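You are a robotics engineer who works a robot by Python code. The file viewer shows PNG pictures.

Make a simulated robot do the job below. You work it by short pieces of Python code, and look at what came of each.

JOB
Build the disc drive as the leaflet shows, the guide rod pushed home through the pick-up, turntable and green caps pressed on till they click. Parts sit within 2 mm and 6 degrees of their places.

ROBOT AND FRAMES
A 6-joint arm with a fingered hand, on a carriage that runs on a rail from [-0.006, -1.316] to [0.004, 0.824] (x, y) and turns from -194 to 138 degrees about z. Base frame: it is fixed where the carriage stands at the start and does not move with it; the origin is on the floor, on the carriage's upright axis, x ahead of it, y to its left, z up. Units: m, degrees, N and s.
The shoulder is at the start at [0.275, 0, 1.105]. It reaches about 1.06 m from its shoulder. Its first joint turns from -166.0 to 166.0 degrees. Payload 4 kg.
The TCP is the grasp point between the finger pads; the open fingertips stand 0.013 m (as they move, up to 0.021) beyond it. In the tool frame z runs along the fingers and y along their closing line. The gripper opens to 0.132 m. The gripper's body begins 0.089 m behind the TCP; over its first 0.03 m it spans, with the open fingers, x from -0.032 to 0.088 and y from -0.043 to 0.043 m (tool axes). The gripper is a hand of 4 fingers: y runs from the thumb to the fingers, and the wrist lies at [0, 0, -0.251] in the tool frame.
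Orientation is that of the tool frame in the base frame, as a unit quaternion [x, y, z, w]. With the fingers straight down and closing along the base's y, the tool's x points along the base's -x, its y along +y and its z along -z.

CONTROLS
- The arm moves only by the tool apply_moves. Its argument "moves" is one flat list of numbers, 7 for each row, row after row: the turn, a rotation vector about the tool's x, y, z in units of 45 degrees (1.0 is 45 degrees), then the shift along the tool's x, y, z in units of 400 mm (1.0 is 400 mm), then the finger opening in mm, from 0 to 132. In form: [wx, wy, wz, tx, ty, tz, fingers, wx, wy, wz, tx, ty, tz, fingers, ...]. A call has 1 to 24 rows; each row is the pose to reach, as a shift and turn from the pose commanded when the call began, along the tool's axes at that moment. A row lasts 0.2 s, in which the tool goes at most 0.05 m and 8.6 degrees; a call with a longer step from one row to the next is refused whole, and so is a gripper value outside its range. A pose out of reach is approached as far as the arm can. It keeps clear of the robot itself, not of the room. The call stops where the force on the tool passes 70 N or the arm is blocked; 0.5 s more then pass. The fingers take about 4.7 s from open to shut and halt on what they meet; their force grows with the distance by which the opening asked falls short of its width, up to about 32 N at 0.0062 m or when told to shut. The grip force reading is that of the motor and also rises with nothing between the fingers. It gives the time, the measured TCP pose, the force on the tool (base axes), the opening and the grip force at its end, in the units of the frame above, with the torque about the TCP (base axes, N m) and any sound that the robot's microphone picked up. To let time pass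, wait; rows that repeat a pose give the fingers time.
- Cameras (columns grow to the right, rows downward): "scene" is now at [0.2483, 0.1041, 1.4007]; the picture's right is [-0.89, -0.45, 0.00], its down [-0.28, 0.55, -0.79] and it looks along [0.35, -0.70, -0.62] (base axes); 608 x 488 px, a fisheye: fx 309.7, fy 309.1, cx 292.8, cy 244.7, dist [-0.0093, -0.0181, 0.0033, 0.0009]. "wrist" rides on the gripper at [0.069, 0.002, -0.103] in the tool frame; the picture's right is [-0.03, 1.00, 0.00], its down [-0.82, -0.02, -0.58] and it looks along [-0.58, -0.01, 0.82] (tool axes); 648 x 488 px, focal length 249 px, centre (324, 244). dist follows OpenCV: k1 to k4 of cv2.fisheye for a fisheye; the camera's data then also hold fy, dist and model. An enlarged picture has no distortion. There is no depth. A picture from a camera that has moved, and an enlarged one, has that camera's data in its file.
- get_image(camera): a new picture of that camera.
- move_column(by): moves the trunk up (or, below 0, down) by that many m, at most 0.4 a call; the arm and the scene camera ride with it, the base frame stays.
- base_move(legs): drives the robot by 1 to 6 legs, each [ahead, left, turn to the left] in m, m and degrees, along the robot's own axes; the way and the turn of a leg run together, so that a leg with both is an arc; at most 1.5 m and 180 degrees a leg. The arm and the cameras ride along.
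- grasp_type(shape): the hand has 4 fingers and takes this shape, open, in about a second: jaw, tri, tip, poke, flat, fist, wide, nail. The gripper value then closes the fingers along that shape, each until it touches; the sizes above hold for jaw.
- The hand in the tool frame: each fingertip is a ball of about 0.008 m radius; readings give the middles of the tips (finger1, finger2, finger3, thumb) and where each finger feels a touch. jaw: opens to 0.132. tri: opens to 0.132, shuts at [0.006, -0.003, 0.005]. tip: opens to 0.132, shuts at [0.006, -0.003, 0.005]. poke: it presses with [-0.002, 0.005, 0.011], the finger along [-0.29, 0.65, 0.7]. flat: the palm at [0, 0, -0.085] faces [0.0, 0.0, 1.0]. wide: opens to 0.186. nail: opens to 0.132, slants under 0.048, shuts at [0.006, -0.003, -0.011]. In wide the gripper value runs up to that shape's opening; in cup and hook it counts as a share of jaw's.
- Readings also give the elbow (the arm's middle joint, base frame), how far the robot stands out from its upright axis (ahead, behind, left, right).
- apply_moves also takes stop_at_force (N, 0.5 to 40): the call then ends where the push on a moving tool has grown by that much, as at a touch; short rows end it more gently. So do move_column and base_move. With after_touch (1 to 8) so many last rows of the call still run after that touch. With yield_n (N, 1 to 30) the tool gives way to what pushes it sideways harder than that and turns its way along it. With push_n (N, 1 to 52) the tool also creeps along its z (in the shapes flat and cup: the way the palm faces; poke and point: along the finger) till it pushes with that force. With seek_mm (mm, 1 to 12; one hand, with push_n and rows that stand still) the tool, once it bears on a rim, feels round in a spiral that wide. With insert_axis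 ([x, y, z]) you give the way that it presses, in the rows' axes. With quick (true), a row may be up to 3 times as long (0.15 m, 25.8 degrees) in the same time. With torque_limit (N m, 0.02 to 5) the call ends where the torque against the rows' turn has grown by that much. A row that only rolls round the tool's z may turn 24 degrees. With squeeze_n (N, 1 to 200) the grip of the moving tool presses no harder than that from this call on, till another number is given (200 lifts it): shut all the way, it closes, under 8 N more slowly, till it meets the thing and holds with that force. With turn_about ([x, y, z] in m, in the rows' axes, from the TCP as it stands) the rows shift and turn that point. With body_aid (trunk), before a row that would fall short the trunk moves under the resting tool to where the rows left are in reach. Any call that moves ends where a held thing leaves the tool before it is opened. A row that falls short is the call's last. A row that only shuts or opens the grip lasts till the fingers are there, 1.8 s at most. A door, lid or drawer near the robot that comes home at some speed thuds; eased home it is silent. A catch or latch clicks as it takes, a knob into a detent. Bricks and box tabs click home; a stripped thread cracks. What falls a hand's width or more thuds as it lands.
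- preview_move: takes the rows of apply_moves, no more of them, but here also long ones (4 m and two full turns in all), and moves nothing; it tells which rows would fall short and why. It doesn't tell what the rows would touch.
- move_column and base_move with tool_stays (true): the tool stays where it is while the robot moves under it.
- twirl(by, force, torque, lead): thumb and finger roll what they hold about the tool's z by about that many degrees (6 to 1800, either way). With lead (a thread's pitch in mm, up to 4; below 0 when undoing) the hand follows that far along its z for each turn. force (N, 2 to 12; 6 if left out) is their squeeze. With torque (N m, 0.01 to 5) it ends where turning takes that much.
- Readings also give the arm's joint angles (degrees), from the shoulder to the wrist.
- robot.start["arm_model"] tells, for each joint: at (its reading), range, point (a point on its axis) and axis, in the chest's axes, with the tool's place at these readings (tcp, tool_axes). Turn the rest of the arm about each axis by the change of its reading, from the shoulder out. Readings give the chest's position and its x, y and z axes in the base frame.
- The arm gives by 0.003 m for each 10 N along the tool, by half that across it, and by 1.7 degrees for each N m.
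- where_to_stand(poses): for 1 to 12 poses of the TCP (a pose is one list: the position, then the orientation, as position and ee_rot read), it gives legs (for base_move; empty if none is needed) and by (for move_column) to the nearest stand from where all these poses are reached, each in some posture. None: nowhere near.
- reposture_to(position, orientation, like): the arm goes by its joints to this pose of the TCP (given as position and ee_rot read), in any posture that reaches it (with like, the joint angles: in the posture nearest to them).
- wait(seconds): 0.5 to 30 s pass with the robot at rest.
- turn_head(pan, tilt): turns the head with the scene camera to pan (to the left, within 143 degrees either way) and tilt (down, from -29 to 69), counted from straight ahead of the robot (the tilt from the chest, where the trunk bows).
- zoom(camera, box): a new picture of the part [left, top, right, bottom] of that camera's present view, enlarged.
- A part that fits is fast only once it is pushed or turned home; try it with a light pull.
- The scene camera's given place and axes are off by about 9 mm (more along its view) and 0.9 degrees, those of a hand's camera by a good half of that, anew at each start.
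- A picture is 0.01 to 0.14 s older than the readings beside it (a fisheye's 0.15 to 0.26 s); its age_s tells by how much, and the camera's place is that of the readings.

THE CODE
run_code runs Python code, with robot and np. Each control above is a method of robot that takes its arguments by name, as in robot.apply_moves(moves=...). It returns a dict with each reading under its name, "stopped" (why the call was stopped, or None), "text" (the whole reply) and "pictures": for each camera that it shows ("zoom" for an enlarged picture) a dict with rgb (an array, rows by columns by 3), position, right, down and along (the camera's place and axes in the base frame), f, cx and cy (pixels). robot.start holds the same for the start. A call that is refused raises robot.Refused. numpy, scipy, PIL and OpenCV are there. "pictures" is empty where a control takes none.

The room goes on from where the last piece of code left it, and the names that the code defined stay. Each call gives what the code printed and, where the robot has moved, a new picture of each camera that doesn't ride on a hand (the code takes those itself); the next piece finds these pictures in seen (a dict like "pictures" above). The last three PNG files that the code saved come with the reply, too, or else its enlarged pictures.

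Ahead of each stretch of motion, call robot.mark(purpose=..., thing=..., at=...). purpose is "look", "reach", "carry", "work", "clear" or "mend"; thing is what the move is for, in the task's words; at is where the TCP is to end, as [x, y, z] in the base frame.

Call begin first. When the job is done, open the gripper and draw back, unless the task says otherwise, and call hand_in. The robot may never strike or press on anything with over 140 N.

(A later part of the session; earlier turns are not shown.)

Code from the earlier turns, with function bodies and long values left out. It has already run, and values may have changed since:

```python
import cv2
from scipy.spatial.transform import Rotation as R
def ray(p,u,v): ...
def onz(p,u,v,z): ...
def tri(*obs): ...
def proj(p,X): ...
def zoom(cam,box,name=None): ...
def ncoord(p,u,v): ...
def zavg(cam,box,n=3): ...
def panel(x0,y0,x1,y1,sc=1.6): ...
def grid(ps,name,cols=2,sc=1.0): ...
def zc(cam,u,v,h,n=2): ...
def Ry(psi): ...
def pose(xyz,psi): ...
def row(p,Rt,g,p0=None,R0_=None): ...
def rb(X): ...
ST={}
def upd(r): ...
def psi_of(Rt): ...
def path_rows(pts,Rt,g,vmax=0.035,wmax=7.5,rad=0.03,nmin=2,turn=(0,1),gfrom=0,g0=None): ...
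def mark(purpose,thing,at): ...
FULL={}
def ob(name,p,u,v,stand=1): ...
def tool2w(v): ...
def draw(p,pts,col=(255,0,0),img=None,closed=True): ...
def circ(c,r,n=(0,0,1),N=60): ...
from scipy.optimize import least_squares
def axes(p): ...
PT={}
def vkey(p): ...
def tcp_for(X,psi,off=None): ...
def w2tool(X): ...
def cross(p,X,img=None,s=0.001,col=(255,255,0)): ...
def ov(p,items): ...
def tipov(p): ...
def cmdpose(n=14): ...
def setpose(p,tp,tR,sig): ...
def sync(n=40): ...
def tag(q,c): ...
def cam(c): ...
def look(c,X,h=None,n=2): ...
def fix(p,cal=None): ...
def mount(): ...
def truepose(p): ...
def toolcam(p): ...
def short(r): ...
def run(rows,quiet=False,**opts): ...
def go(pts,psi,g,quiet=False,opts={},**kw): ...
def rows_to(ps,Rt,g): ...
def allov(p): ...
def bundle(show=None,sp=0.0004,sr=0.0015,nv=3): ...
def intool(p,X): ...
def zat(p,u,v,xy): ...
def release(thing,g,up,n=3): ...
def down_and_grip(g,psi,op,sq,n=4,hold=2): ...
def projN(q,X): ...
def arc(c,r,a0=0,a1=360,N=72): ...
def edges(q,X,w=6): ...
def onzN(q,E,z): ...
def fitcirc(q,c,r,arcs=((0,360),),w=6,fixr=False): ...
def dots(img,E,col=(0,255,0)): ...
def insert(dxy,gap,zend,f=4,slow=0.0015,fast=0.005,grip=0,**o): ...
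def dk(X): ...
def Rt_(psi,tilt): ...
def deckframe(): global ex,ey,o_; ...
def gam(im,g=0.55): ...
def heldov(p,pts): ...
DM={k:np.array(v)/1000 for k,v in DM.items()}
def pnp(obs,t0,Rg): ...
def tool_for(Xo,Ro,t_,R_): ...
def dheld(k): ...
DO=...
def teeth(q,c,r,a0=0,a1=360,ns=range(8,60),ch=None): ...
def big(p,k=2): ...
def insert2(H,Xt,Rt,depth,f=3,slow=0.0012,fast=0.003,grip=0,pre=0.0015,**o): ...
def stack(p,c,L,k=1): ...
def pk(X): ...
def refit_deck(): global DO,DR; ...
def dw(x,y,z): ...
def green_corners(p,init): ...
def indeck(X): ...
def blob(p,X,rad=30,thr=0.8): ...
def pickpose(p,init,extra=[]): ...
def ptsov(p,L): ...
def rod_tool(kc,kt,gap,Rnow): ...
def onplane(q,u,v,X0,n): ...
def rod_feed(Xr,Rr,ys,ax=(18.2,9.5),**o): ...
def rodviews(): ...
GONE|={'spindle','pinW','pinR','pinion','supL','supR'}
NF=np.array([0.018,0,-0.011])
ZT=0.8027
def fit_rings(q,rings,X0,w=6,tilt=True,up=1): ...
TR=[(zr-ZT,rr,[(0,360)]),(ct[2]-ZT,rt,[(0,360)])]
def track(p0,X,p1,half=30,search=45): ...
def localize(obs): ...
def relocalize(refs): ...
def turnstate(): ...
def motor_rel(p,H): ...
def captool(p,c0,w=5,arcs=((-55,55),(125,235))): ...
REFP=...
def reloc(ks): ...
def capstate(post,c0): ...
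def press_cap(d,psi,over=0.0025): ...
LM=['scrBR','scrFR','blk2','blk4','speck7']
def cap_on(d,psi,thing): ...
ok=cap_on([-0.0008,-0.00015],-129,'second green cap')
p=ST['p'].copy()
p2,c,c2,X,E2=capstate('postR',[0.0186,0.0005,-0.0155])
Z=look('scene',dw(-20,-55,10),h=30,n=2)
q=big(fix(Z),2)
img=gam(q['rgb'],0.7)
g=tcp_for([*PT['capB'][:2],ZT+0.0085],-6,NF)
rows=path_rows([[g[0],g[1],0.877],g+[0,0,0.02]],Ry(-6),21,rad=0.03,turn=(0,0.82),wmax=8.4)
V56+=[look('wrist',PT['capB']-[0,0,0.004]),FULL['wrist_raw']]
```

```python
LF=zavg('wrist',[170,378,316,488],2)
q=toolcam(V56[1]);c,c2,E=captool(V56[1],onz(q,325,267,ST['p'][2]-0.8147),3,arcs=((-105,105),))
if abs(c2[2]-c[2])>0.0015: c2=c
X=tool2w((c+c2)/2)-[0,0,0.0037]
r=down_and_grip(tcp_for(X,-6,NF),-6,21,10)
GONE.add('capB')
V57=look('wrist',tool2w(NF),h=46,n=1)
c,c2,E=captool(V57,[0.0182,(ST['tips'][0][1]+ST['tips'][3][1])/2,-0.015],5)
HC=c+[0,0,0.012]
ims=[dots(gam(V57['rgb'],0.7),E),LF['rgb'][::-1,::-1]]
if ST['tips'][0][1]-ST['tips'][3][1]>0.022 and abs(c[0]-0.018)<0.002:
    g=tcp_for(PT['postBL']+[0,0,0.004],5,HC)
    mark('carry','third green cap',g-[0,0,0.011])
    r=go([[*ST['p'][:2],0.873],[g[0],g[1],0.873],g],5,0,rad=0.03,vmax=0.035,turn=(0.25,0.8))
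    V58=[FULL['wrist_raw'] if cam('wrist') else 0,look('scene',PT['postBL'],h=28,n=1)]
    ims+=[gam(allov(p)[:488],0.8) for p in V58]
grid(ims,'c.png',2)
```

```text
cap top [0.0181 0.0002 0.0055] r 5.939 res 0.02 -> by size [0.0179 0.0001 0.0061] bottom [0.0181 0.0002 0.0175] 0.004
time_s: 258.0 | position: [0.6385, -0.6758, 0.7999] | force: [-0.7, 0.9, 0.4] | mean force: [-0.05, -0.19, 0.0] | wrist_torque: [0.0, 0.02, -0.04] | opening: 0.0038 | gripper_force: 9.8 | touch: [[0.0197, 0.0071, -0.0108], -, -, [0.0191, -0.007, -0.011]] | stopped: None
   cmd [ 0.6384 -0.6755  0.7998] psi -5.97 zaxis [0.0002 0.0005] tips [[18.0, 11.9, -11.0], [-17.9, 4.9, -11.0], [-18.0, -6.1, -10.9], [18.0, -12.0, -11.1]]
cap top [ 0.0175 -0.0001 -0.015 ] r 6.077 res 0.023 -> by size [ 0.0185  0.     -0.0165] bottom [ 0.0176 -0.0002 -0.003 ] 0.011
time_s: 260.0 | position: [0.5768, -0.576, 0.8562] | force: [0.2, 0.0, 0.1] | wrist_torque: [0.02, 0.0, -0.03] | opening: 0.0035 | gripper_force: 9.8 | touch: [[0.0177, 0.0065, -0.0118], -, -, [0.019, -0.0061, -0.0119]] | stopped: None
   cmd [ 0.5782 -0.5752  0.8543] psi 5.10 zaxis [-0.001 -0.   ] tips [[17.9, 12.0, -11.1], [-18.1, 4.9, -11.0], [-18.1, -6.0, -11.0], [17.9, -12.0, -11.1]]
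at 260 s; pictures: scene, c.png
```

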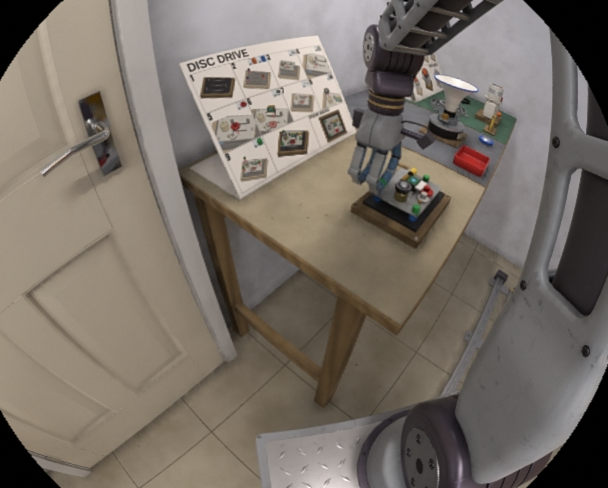

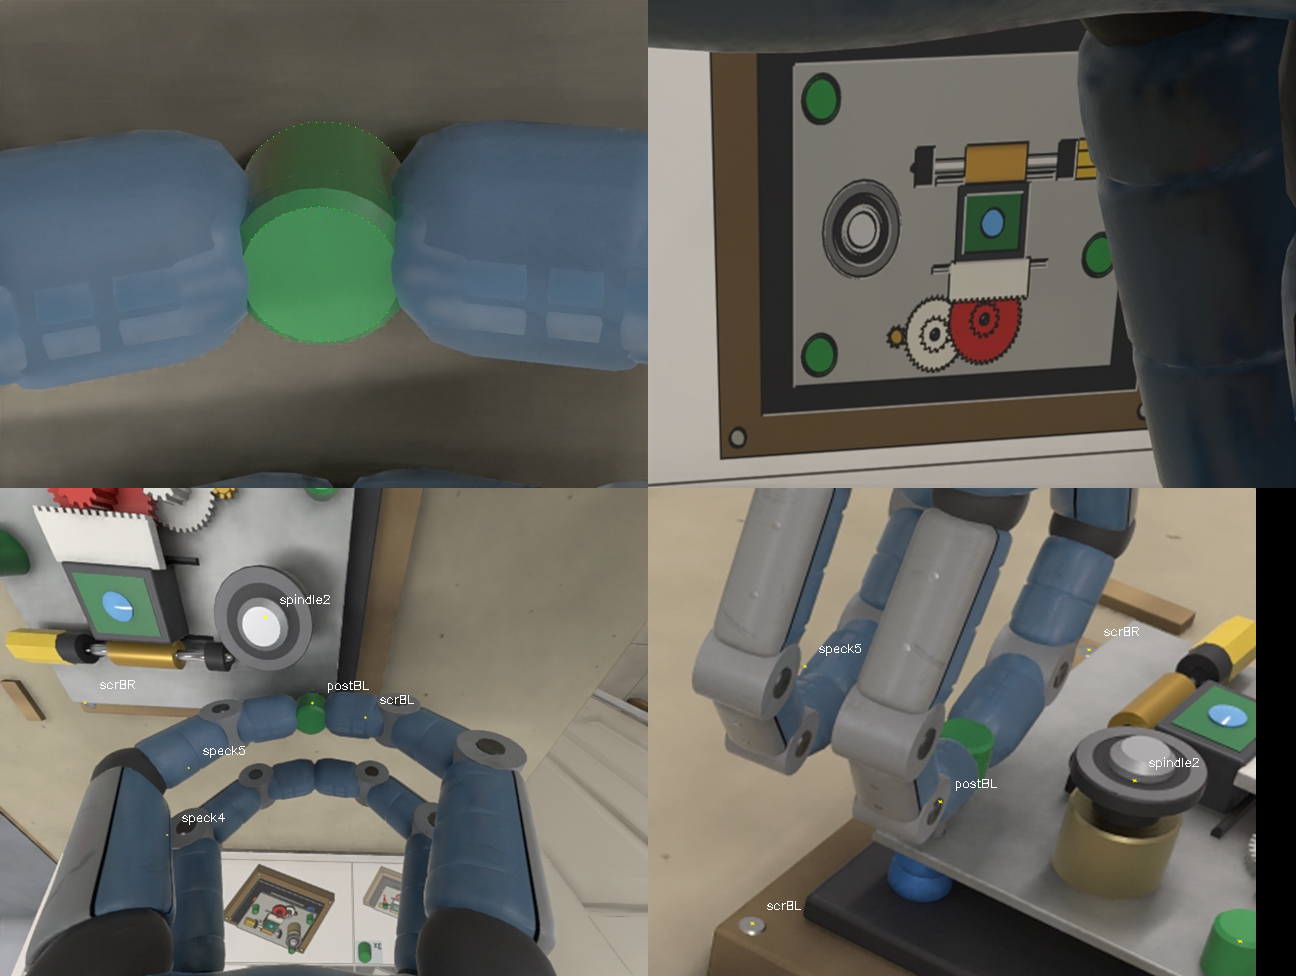

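```python
LM=['scrBR','speck1','blk2','blk4']
o=reloc(LM)
pt_=look('wrist',PT['spindle2']+[0,0,0.006],h=56,n=1);q=fix(pt_)
c0=onz(q,*((np.array([261,625-488])-[324,244])/249*q['f']+[q['cx'],q['cy']]),0.879)
H,n_,e,Et=fit_rings(q,TR,c0-[0,0,0.0161],8);print('turntable',H,n_,e,'expected',PT['spindle2']-[0,0,0.0072])
localize(o+[(pt_,PT['spindle2']+[0,0,0.0089],*proj(q,H+n_*0.0161))])
p_,c,c2,X,E=capstate('postBL',HC-[0,0,0.012])
HC=(0.7*c+0.3*c2)+[0,0,0.012];d=X-HC;print('offset',d*1000)
grid([dots(gam(p_['rgb'],0.7),E),dots(pt_['rgb'].copy(),Et)],'a.png',2)
```

```text
lost scrBR 0.41991668939590454
lost blk2 0.47604599595069885
loc res [ 0.2  0.3 -0.2 -0.4] true-cmd [-1.48 -0.27  2.08]
turntable [ 0.5223 -0.592   0.8632] [ 0.0008 -0.0012  1.    ] 0.001768564425770093 expected [ 0.5224 -0.5917  0.8629]
loc res [-0.   0.1 -0.4 -0.5  0.3  0.2] true-cmd [-1.42 -0.06  1.9 ]
cap top [ 0.0173  0.0001 -0.015 ] r 6.192 res 0.029 -> by size [ 0.0192  0.0003 -0.018 ] bottom [ 0.0176 -0.0001 -0.003 ] 0.004
post [ 0.0159 -0.      0.0029]
offset [-1.9227 -0.1695  6.8344]
at 260 s; pictures: a.png
```

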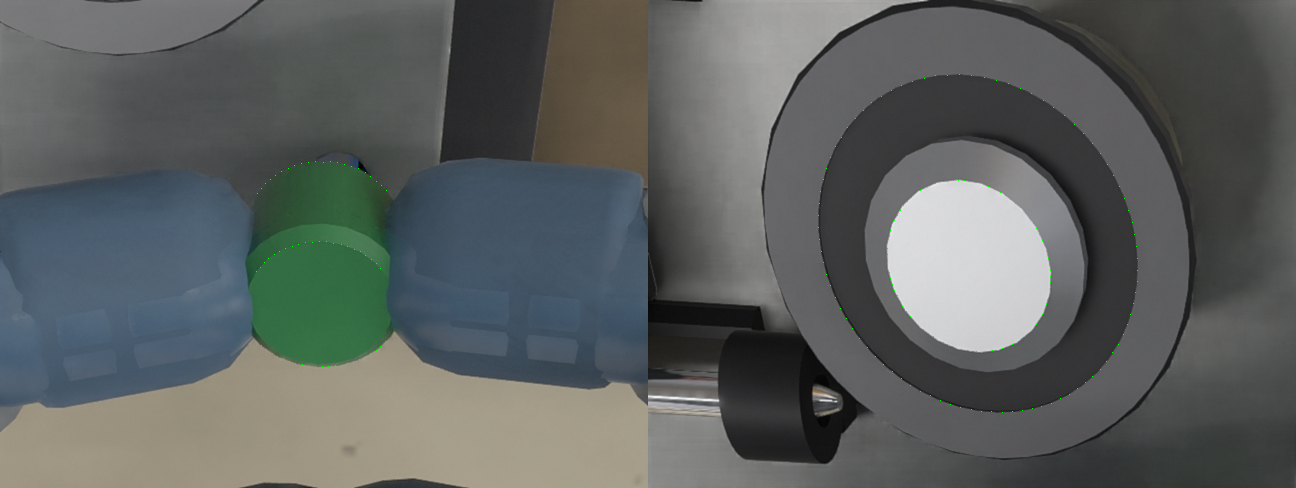

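```python
PT['ttop']=H+n_*0.0161;GONE.add('ttop')
def loc3():
    o=[]
    for k in('speck1','blk4'):
        p1=look('wrist',PT[k],n=1);u,v,s=track(REFP[k],PT[k],p1)
        if s>0.5:o.append((p1,PT[k],u,v))
    p1=look('wrist',PT['spindle2']+[0,0,0.006],h=60,n=1)
    if len(o)==2: localize(o)
    q=fix(p1);H,n_,e,Et=fit_rings(q,TR,PT['spindle2']-[0,0,0.0072],12);print('tt',H,n_,round(e,3))
    localize(o+[(p1,PT['spindle2']+[0,0,0.0089],*proj(q,H+n_*0.0161))])
p=tool2w([-0.0016,-0.0001,0.003])
r=run(rows_to([(p+ST['p'])/2,p],5,0))
loc3();p_,c,c2,X,E=capstate('postBL',[0.0176,0,-0.0155])
d=X-np.array([0.0179,-0.0001,-0.0035]);print('offset',d*1000)
ims=[dots(gam(p_['rgb'],0.7),E)]
if np.linalg.norm(d[:2])<0.0012:
    ok=cap_on(d,5,'third green cap');print(ok)
Z=look('scene',dw(0,-20,10),h=30,n=2)
q=big(fix(Z),1);img=gam(q['rgb'],0.7)
for k in('postR','postFL','postBL'): draw(q,circ([*PT[k][:2],0.858],0.006),(255,0,0),img)
grid(ims+[img[60:548]],'b.png',2)
```

```text
time_s: 260.7 | position: [0.5801, -0.5746, 0.8514] | force: [0.0, 0.7, -0.3] | wrist_torque: [-0.03, -0.02, -0.01] | opening: 0.0035 | gripper_force: 9.8 | touch: [[0.0185, 0.0064, -0.0114], -, -, [0.0191, -0.0076, -0.0125]] | stopped: None
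   cmd [ 0.5799 -0.575   0.8513] psi 4.93 zaxis [0.0004 0.0006] tips [[18.0, 12.0, -10.9], [-18.0, 5.0, -10.9], [-18.0, -6.0, -10.9], [18.0, -12.1, -11.0]]
loc res [ 0.1  0.  -0.1 -0.1] true-cmd [-1.2  0.1  0.7]
tt [ 0.5222 -0.5917  0.8628] [-0.0019 -0.0001  1.    ] 0.003
loc res [ 0.2 -0.7 -0.2 -0.5  0.   0.7] true-cmd [-1.08  0.08  0.71]
cap top [ 0.0176  0.0001 -0.0155] r 6.158 res 0.029 -> by size [ 0.0192  0.0003 -0.018 ] bottom [ 0.0178 -0.0001 -0.0035] 0.024
post [ 0.0181 -0.0002 -0.0012]
offset [ 0.1702 -0.0847  2.3063]
time_s: 262.3 | position: [0.5801, -0.5759, 0.8439] | force: [1.1, -0.4, 0.4] | wrist_torque: [-0.03, -0.01, 0.03] | opening: 0.0023 | gripper_force: 19.8 | touch: [[0.0181, 0.0066, -0.0087], -, -, [0.0198, -0.0052, -0.0085]] | stopped: None
   cmd [ 0.5798 -0.575   0.8432] psi 5.02 zaxis [ 0.0009 -0.001 ] tips [[18.0, 12.8, -11.0], [-18.0, 4.8, -11.0], [-18.0, -5.2, -11.1], [18.0, -12.2, -11.0]]
time_s: 264.1 | position: [0.5797, -0.5749, 0.8416] | force: [2.1, -0.6, 14.0] | wrist_torque: [0.0, 0.23, 0.01] | opening: 0.0031 | gripper_force: 28.2 | touch: [[0.017, 0.0069, -0.0062], -, -, [0.019, -0.0056, -0.009]] | heard: snap | stopped: None
   cmd [ 0.5798 -0.5753  0.8349] psi 4.87 zaxis [-0.0002 -0.0005] tips [[18.0, 12.9, -12.1], [-17.9, 5.0, -11.1], [-18.0, -5.1, -11.1], [18.1, -11.1, -12.1]]
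time_s: 265.0 | position: [0.5789, -0.5751, 0.8421] | force: [0.3, -0.8, -5.0] | wrist_torque: [0.02, -0.07, -0.02] | opening: 0.0011 | gripper_force: 28.2 | touch: [[0.0179, 0.0068, -0.0071], -, -, [0.0187, -0.0063, -0.0095]] | stopped: None
   cmd [ 0.5797 -0.5751  0.8439] psi 5.10 zaxis [-0.0005  0.0014] tips [[17.9, 11.9, -11.0], [-18.0, 4.9, -10.9], [-17.9, -5.1, -10.9], [19.0, -11.1, -10.9]]
True
at 265 s; pictures: scene, b.png
```

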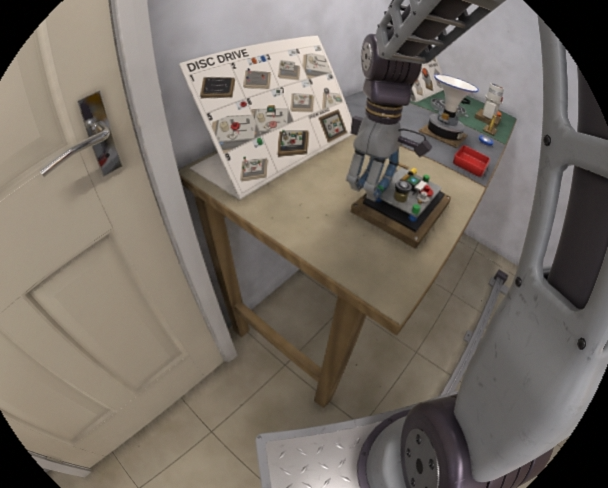

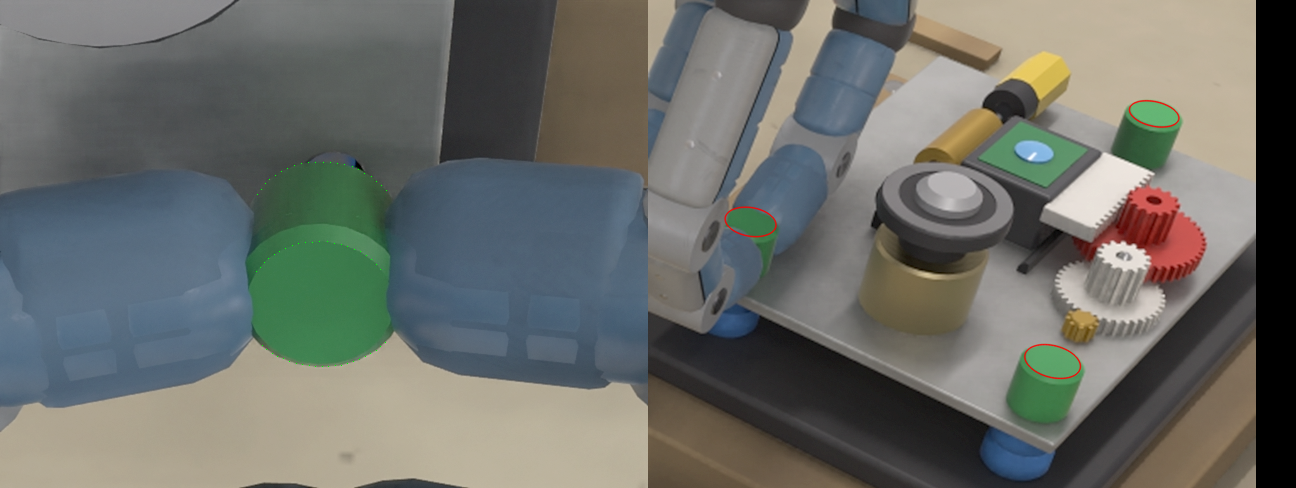

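```python
p=ST['p'].copy();mark('clear','third green cap',p+[0,0,0.10])
r=run(rows_to([p]+[p+[0,0,d] for d in(0.006,0.02,0.042,0.066,0.086,0.097,0.10)],ST['R'],[22,22,24,30,36,42,46,46]))
VF=[look('wrist',dw(0,-55,8),h=78),look('wrist',dw(6,-78,10)),look('wrist',dw(-22,-42,10)),look('scene',dw(0,-55,8),h=34)]
grid([gam(p['rgb'],0.85) for p in VF[:3]]+[gam(VF[3]['rgb'][60:548],0.85)],'c.png',2)
```

```text
time_s: 268.5 | position: [0.5801, -0.5748, 0.9438] | force: [0.2, -0.9, 0.7] | wrist_torque: [0.0, 0.01, 0.0] | opening: 0.0472 | gripper_force: 0.1 | stopped: None
   cmd [ 0.5796 -0.5752  0.9437] psi 5.11 zaxis [-0.0003  0.0012] tips [[17.9, 31.1, -11.1], [-18.2, 31.1, -10.9], [-18.0, -30.9, -11.1], [19.0, -30.9, -11.1]]
at 269 s; pictures: scene, c.png
```

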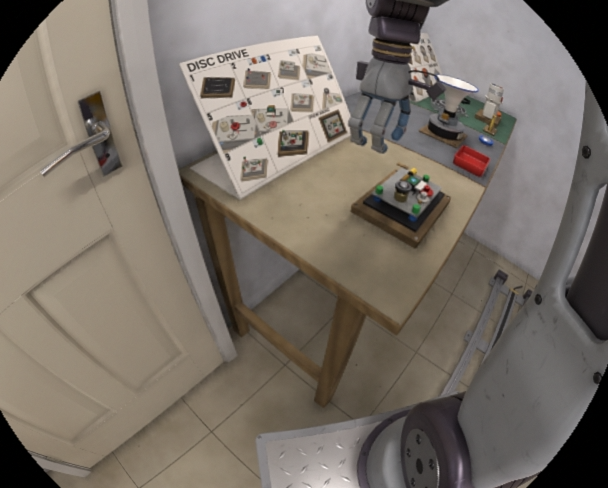

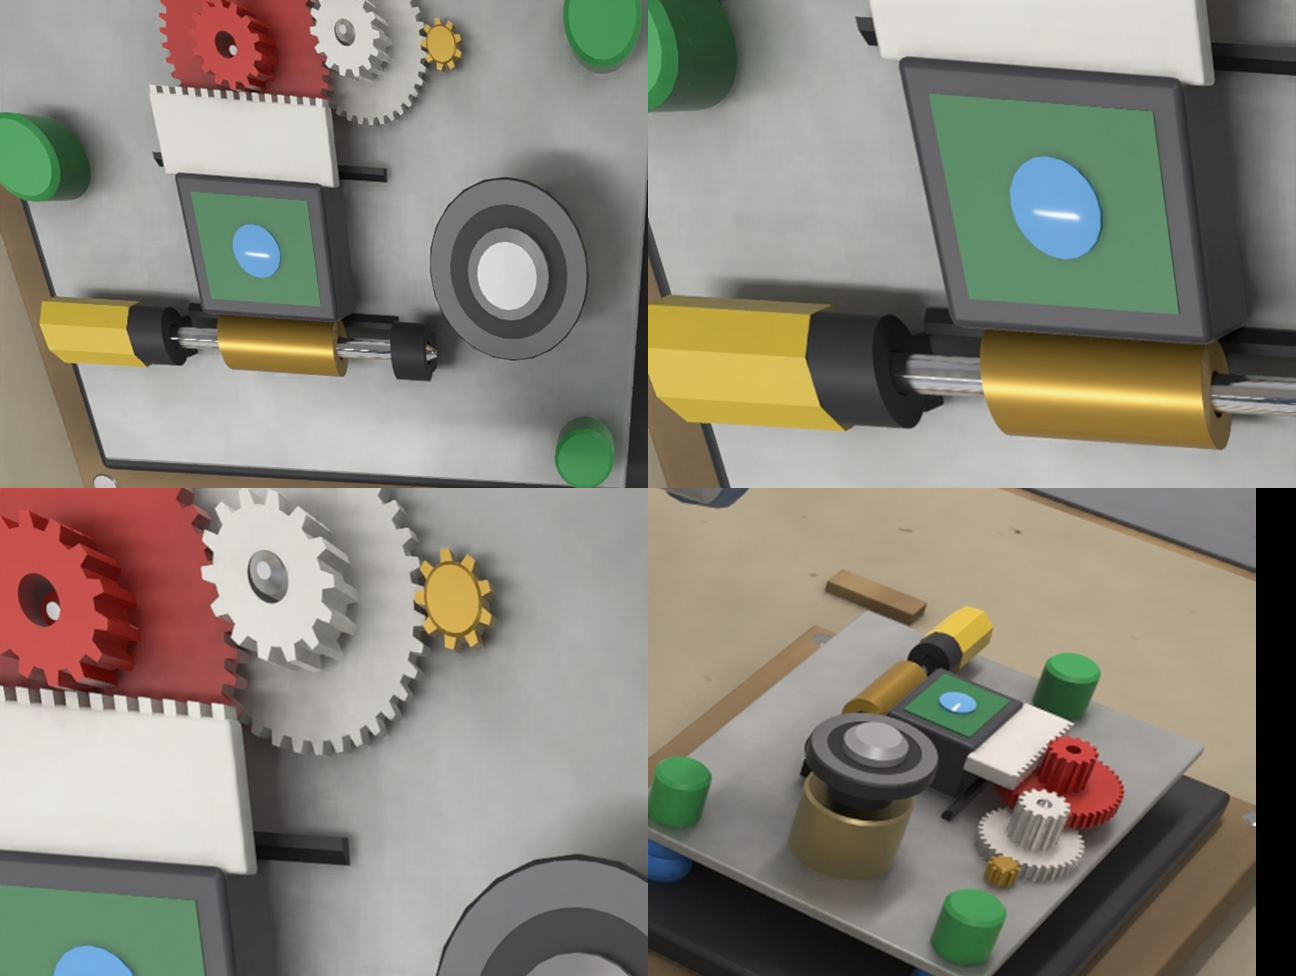

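```python
reloc(['scrBR','scrBL','speck1','speck2','blk4'])
q0,q1,q2,qs=[fix(p) for p in VF]
H,n_,e,_=fit_rings(q0,TR,onz(q0,506,275,0.879)-[0,0,0.0161],5);print('turntable',H,'tilt',np.degrees(np.arccos(n_[2])))
so=least_squares(lambda x:np.concatenate([proj(q,np.r_[x[:2],0.846]+R.from_euler('z',x[2]).apply(X))-[u,v] for q,X,u,v in[(q2,DM['pinW'],264,82),(q2,DM['pinR'],53,122),(q2,DM['pinion'],452,110),(q0,DM['spindle']+[0,0,0.0088],506,275)]]),[*DO[:2],0],x_scale=1e-3)
DO,DR=np.r_[so.x[:2],0.846],R.from_euler('z',so.x[2]);print('deck vs posts mm',(DO-(PT['postBL']+PT['postFL'])/2)[:2]*1000,np.degrees(so.x[2]),so.fun.round(1))
print('lens',indeck(tri((q1,407.5,207.5),(qs,309,275))[0]))
c=green_corners(q1,[(531,314),(323,299),(281,93),(505,112)]);G=[indeck(onz(q1,*k,0.8625)) for k in c];print(np.array(G))
print('red top',indeck(tri((q2,38,112),(qs,425.5,321.5))[0]),'white top',indeck(tri((q2,268,88),(qs,396.5,376))[0]))
for k,a,b in(('postBL',(584,458),(35.5,345)),('postR',(24,163),(424,241)),('postFL',(602,22),(325.5,481))): print(k,((tri((q0,*a),(qs,*b))[0]-[*PT[k][:2],0.858])*1000).round(1))
Hh=cv2.findHomography(np.array([(173,99),(172,355),(451,254),(213,229),(336,320),(286,334.5),(248,337)],float),np.array([(39,0),(-39,0),(-12,-110.7),(0,-16),(-30.3,-66),(-34.2,-46.3),(-34.2,-30.8)],float))[0]
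print('leaflet lens',cv2.perspectiveTransform(np.array([[[344.5,222.5]]]),Hh))
rt_=onz(q0,226,44,0.8636)
grid([stack(VF[0],rt_,[(rt_[2]-dz_,rr_) for dz_,rr_ in((0,0.006),(0.009,0.0147))],2)[0:400,200:1000]],'a.png',1)
```

```text
loc res [ 0.7 -1.9 -1.6  0.4  1.   0.4  0.   0.  -0.5  0.6] true-cmd [-1.08 -0.57  0.46]
turntable [ 0.5222 -0.5921  0.8631] tilt 0.12754643626879966
deck vs posts mm [-0.0835  0.4476] -0.013006320755435364 [-1.4 -0.2  0.3 -0.4  0.2  0.2  1.7  1.1]
lens [  0.46 -67.4   16.27]
[[  9.48 -56.1   16.5 ]
 [  9.25 -78.17  16.5 ]
 [ -8.8  -77.98  16.5 ]
 [ -8.59 -55.95  16.5 ]]
red top [-30.61 -66.15  17.52] white top [-33.83 -46.13  13.45]
postBL [-0.1 -0.3 -1.1]
postR [ 0.6 -0.4 -1.4]
postFL [ 0.5 -0.5 -1.7]
leaflet lens [[[ -0.4146 -67.9493]]]
at 269 s; pictures: a.png
```

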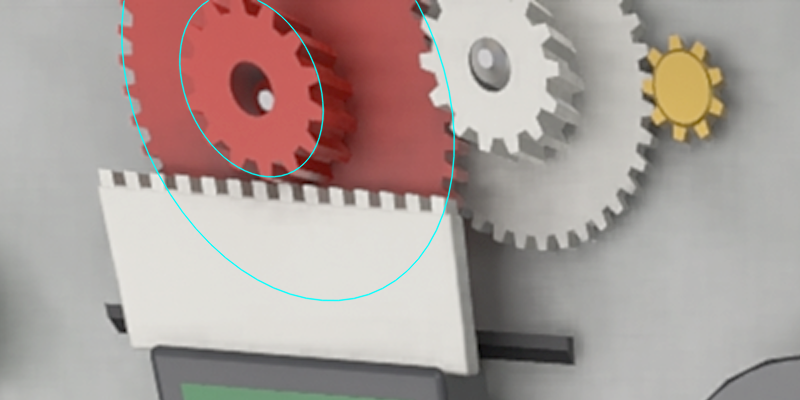

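Request:
hand_in()

```text
Handed in.
```

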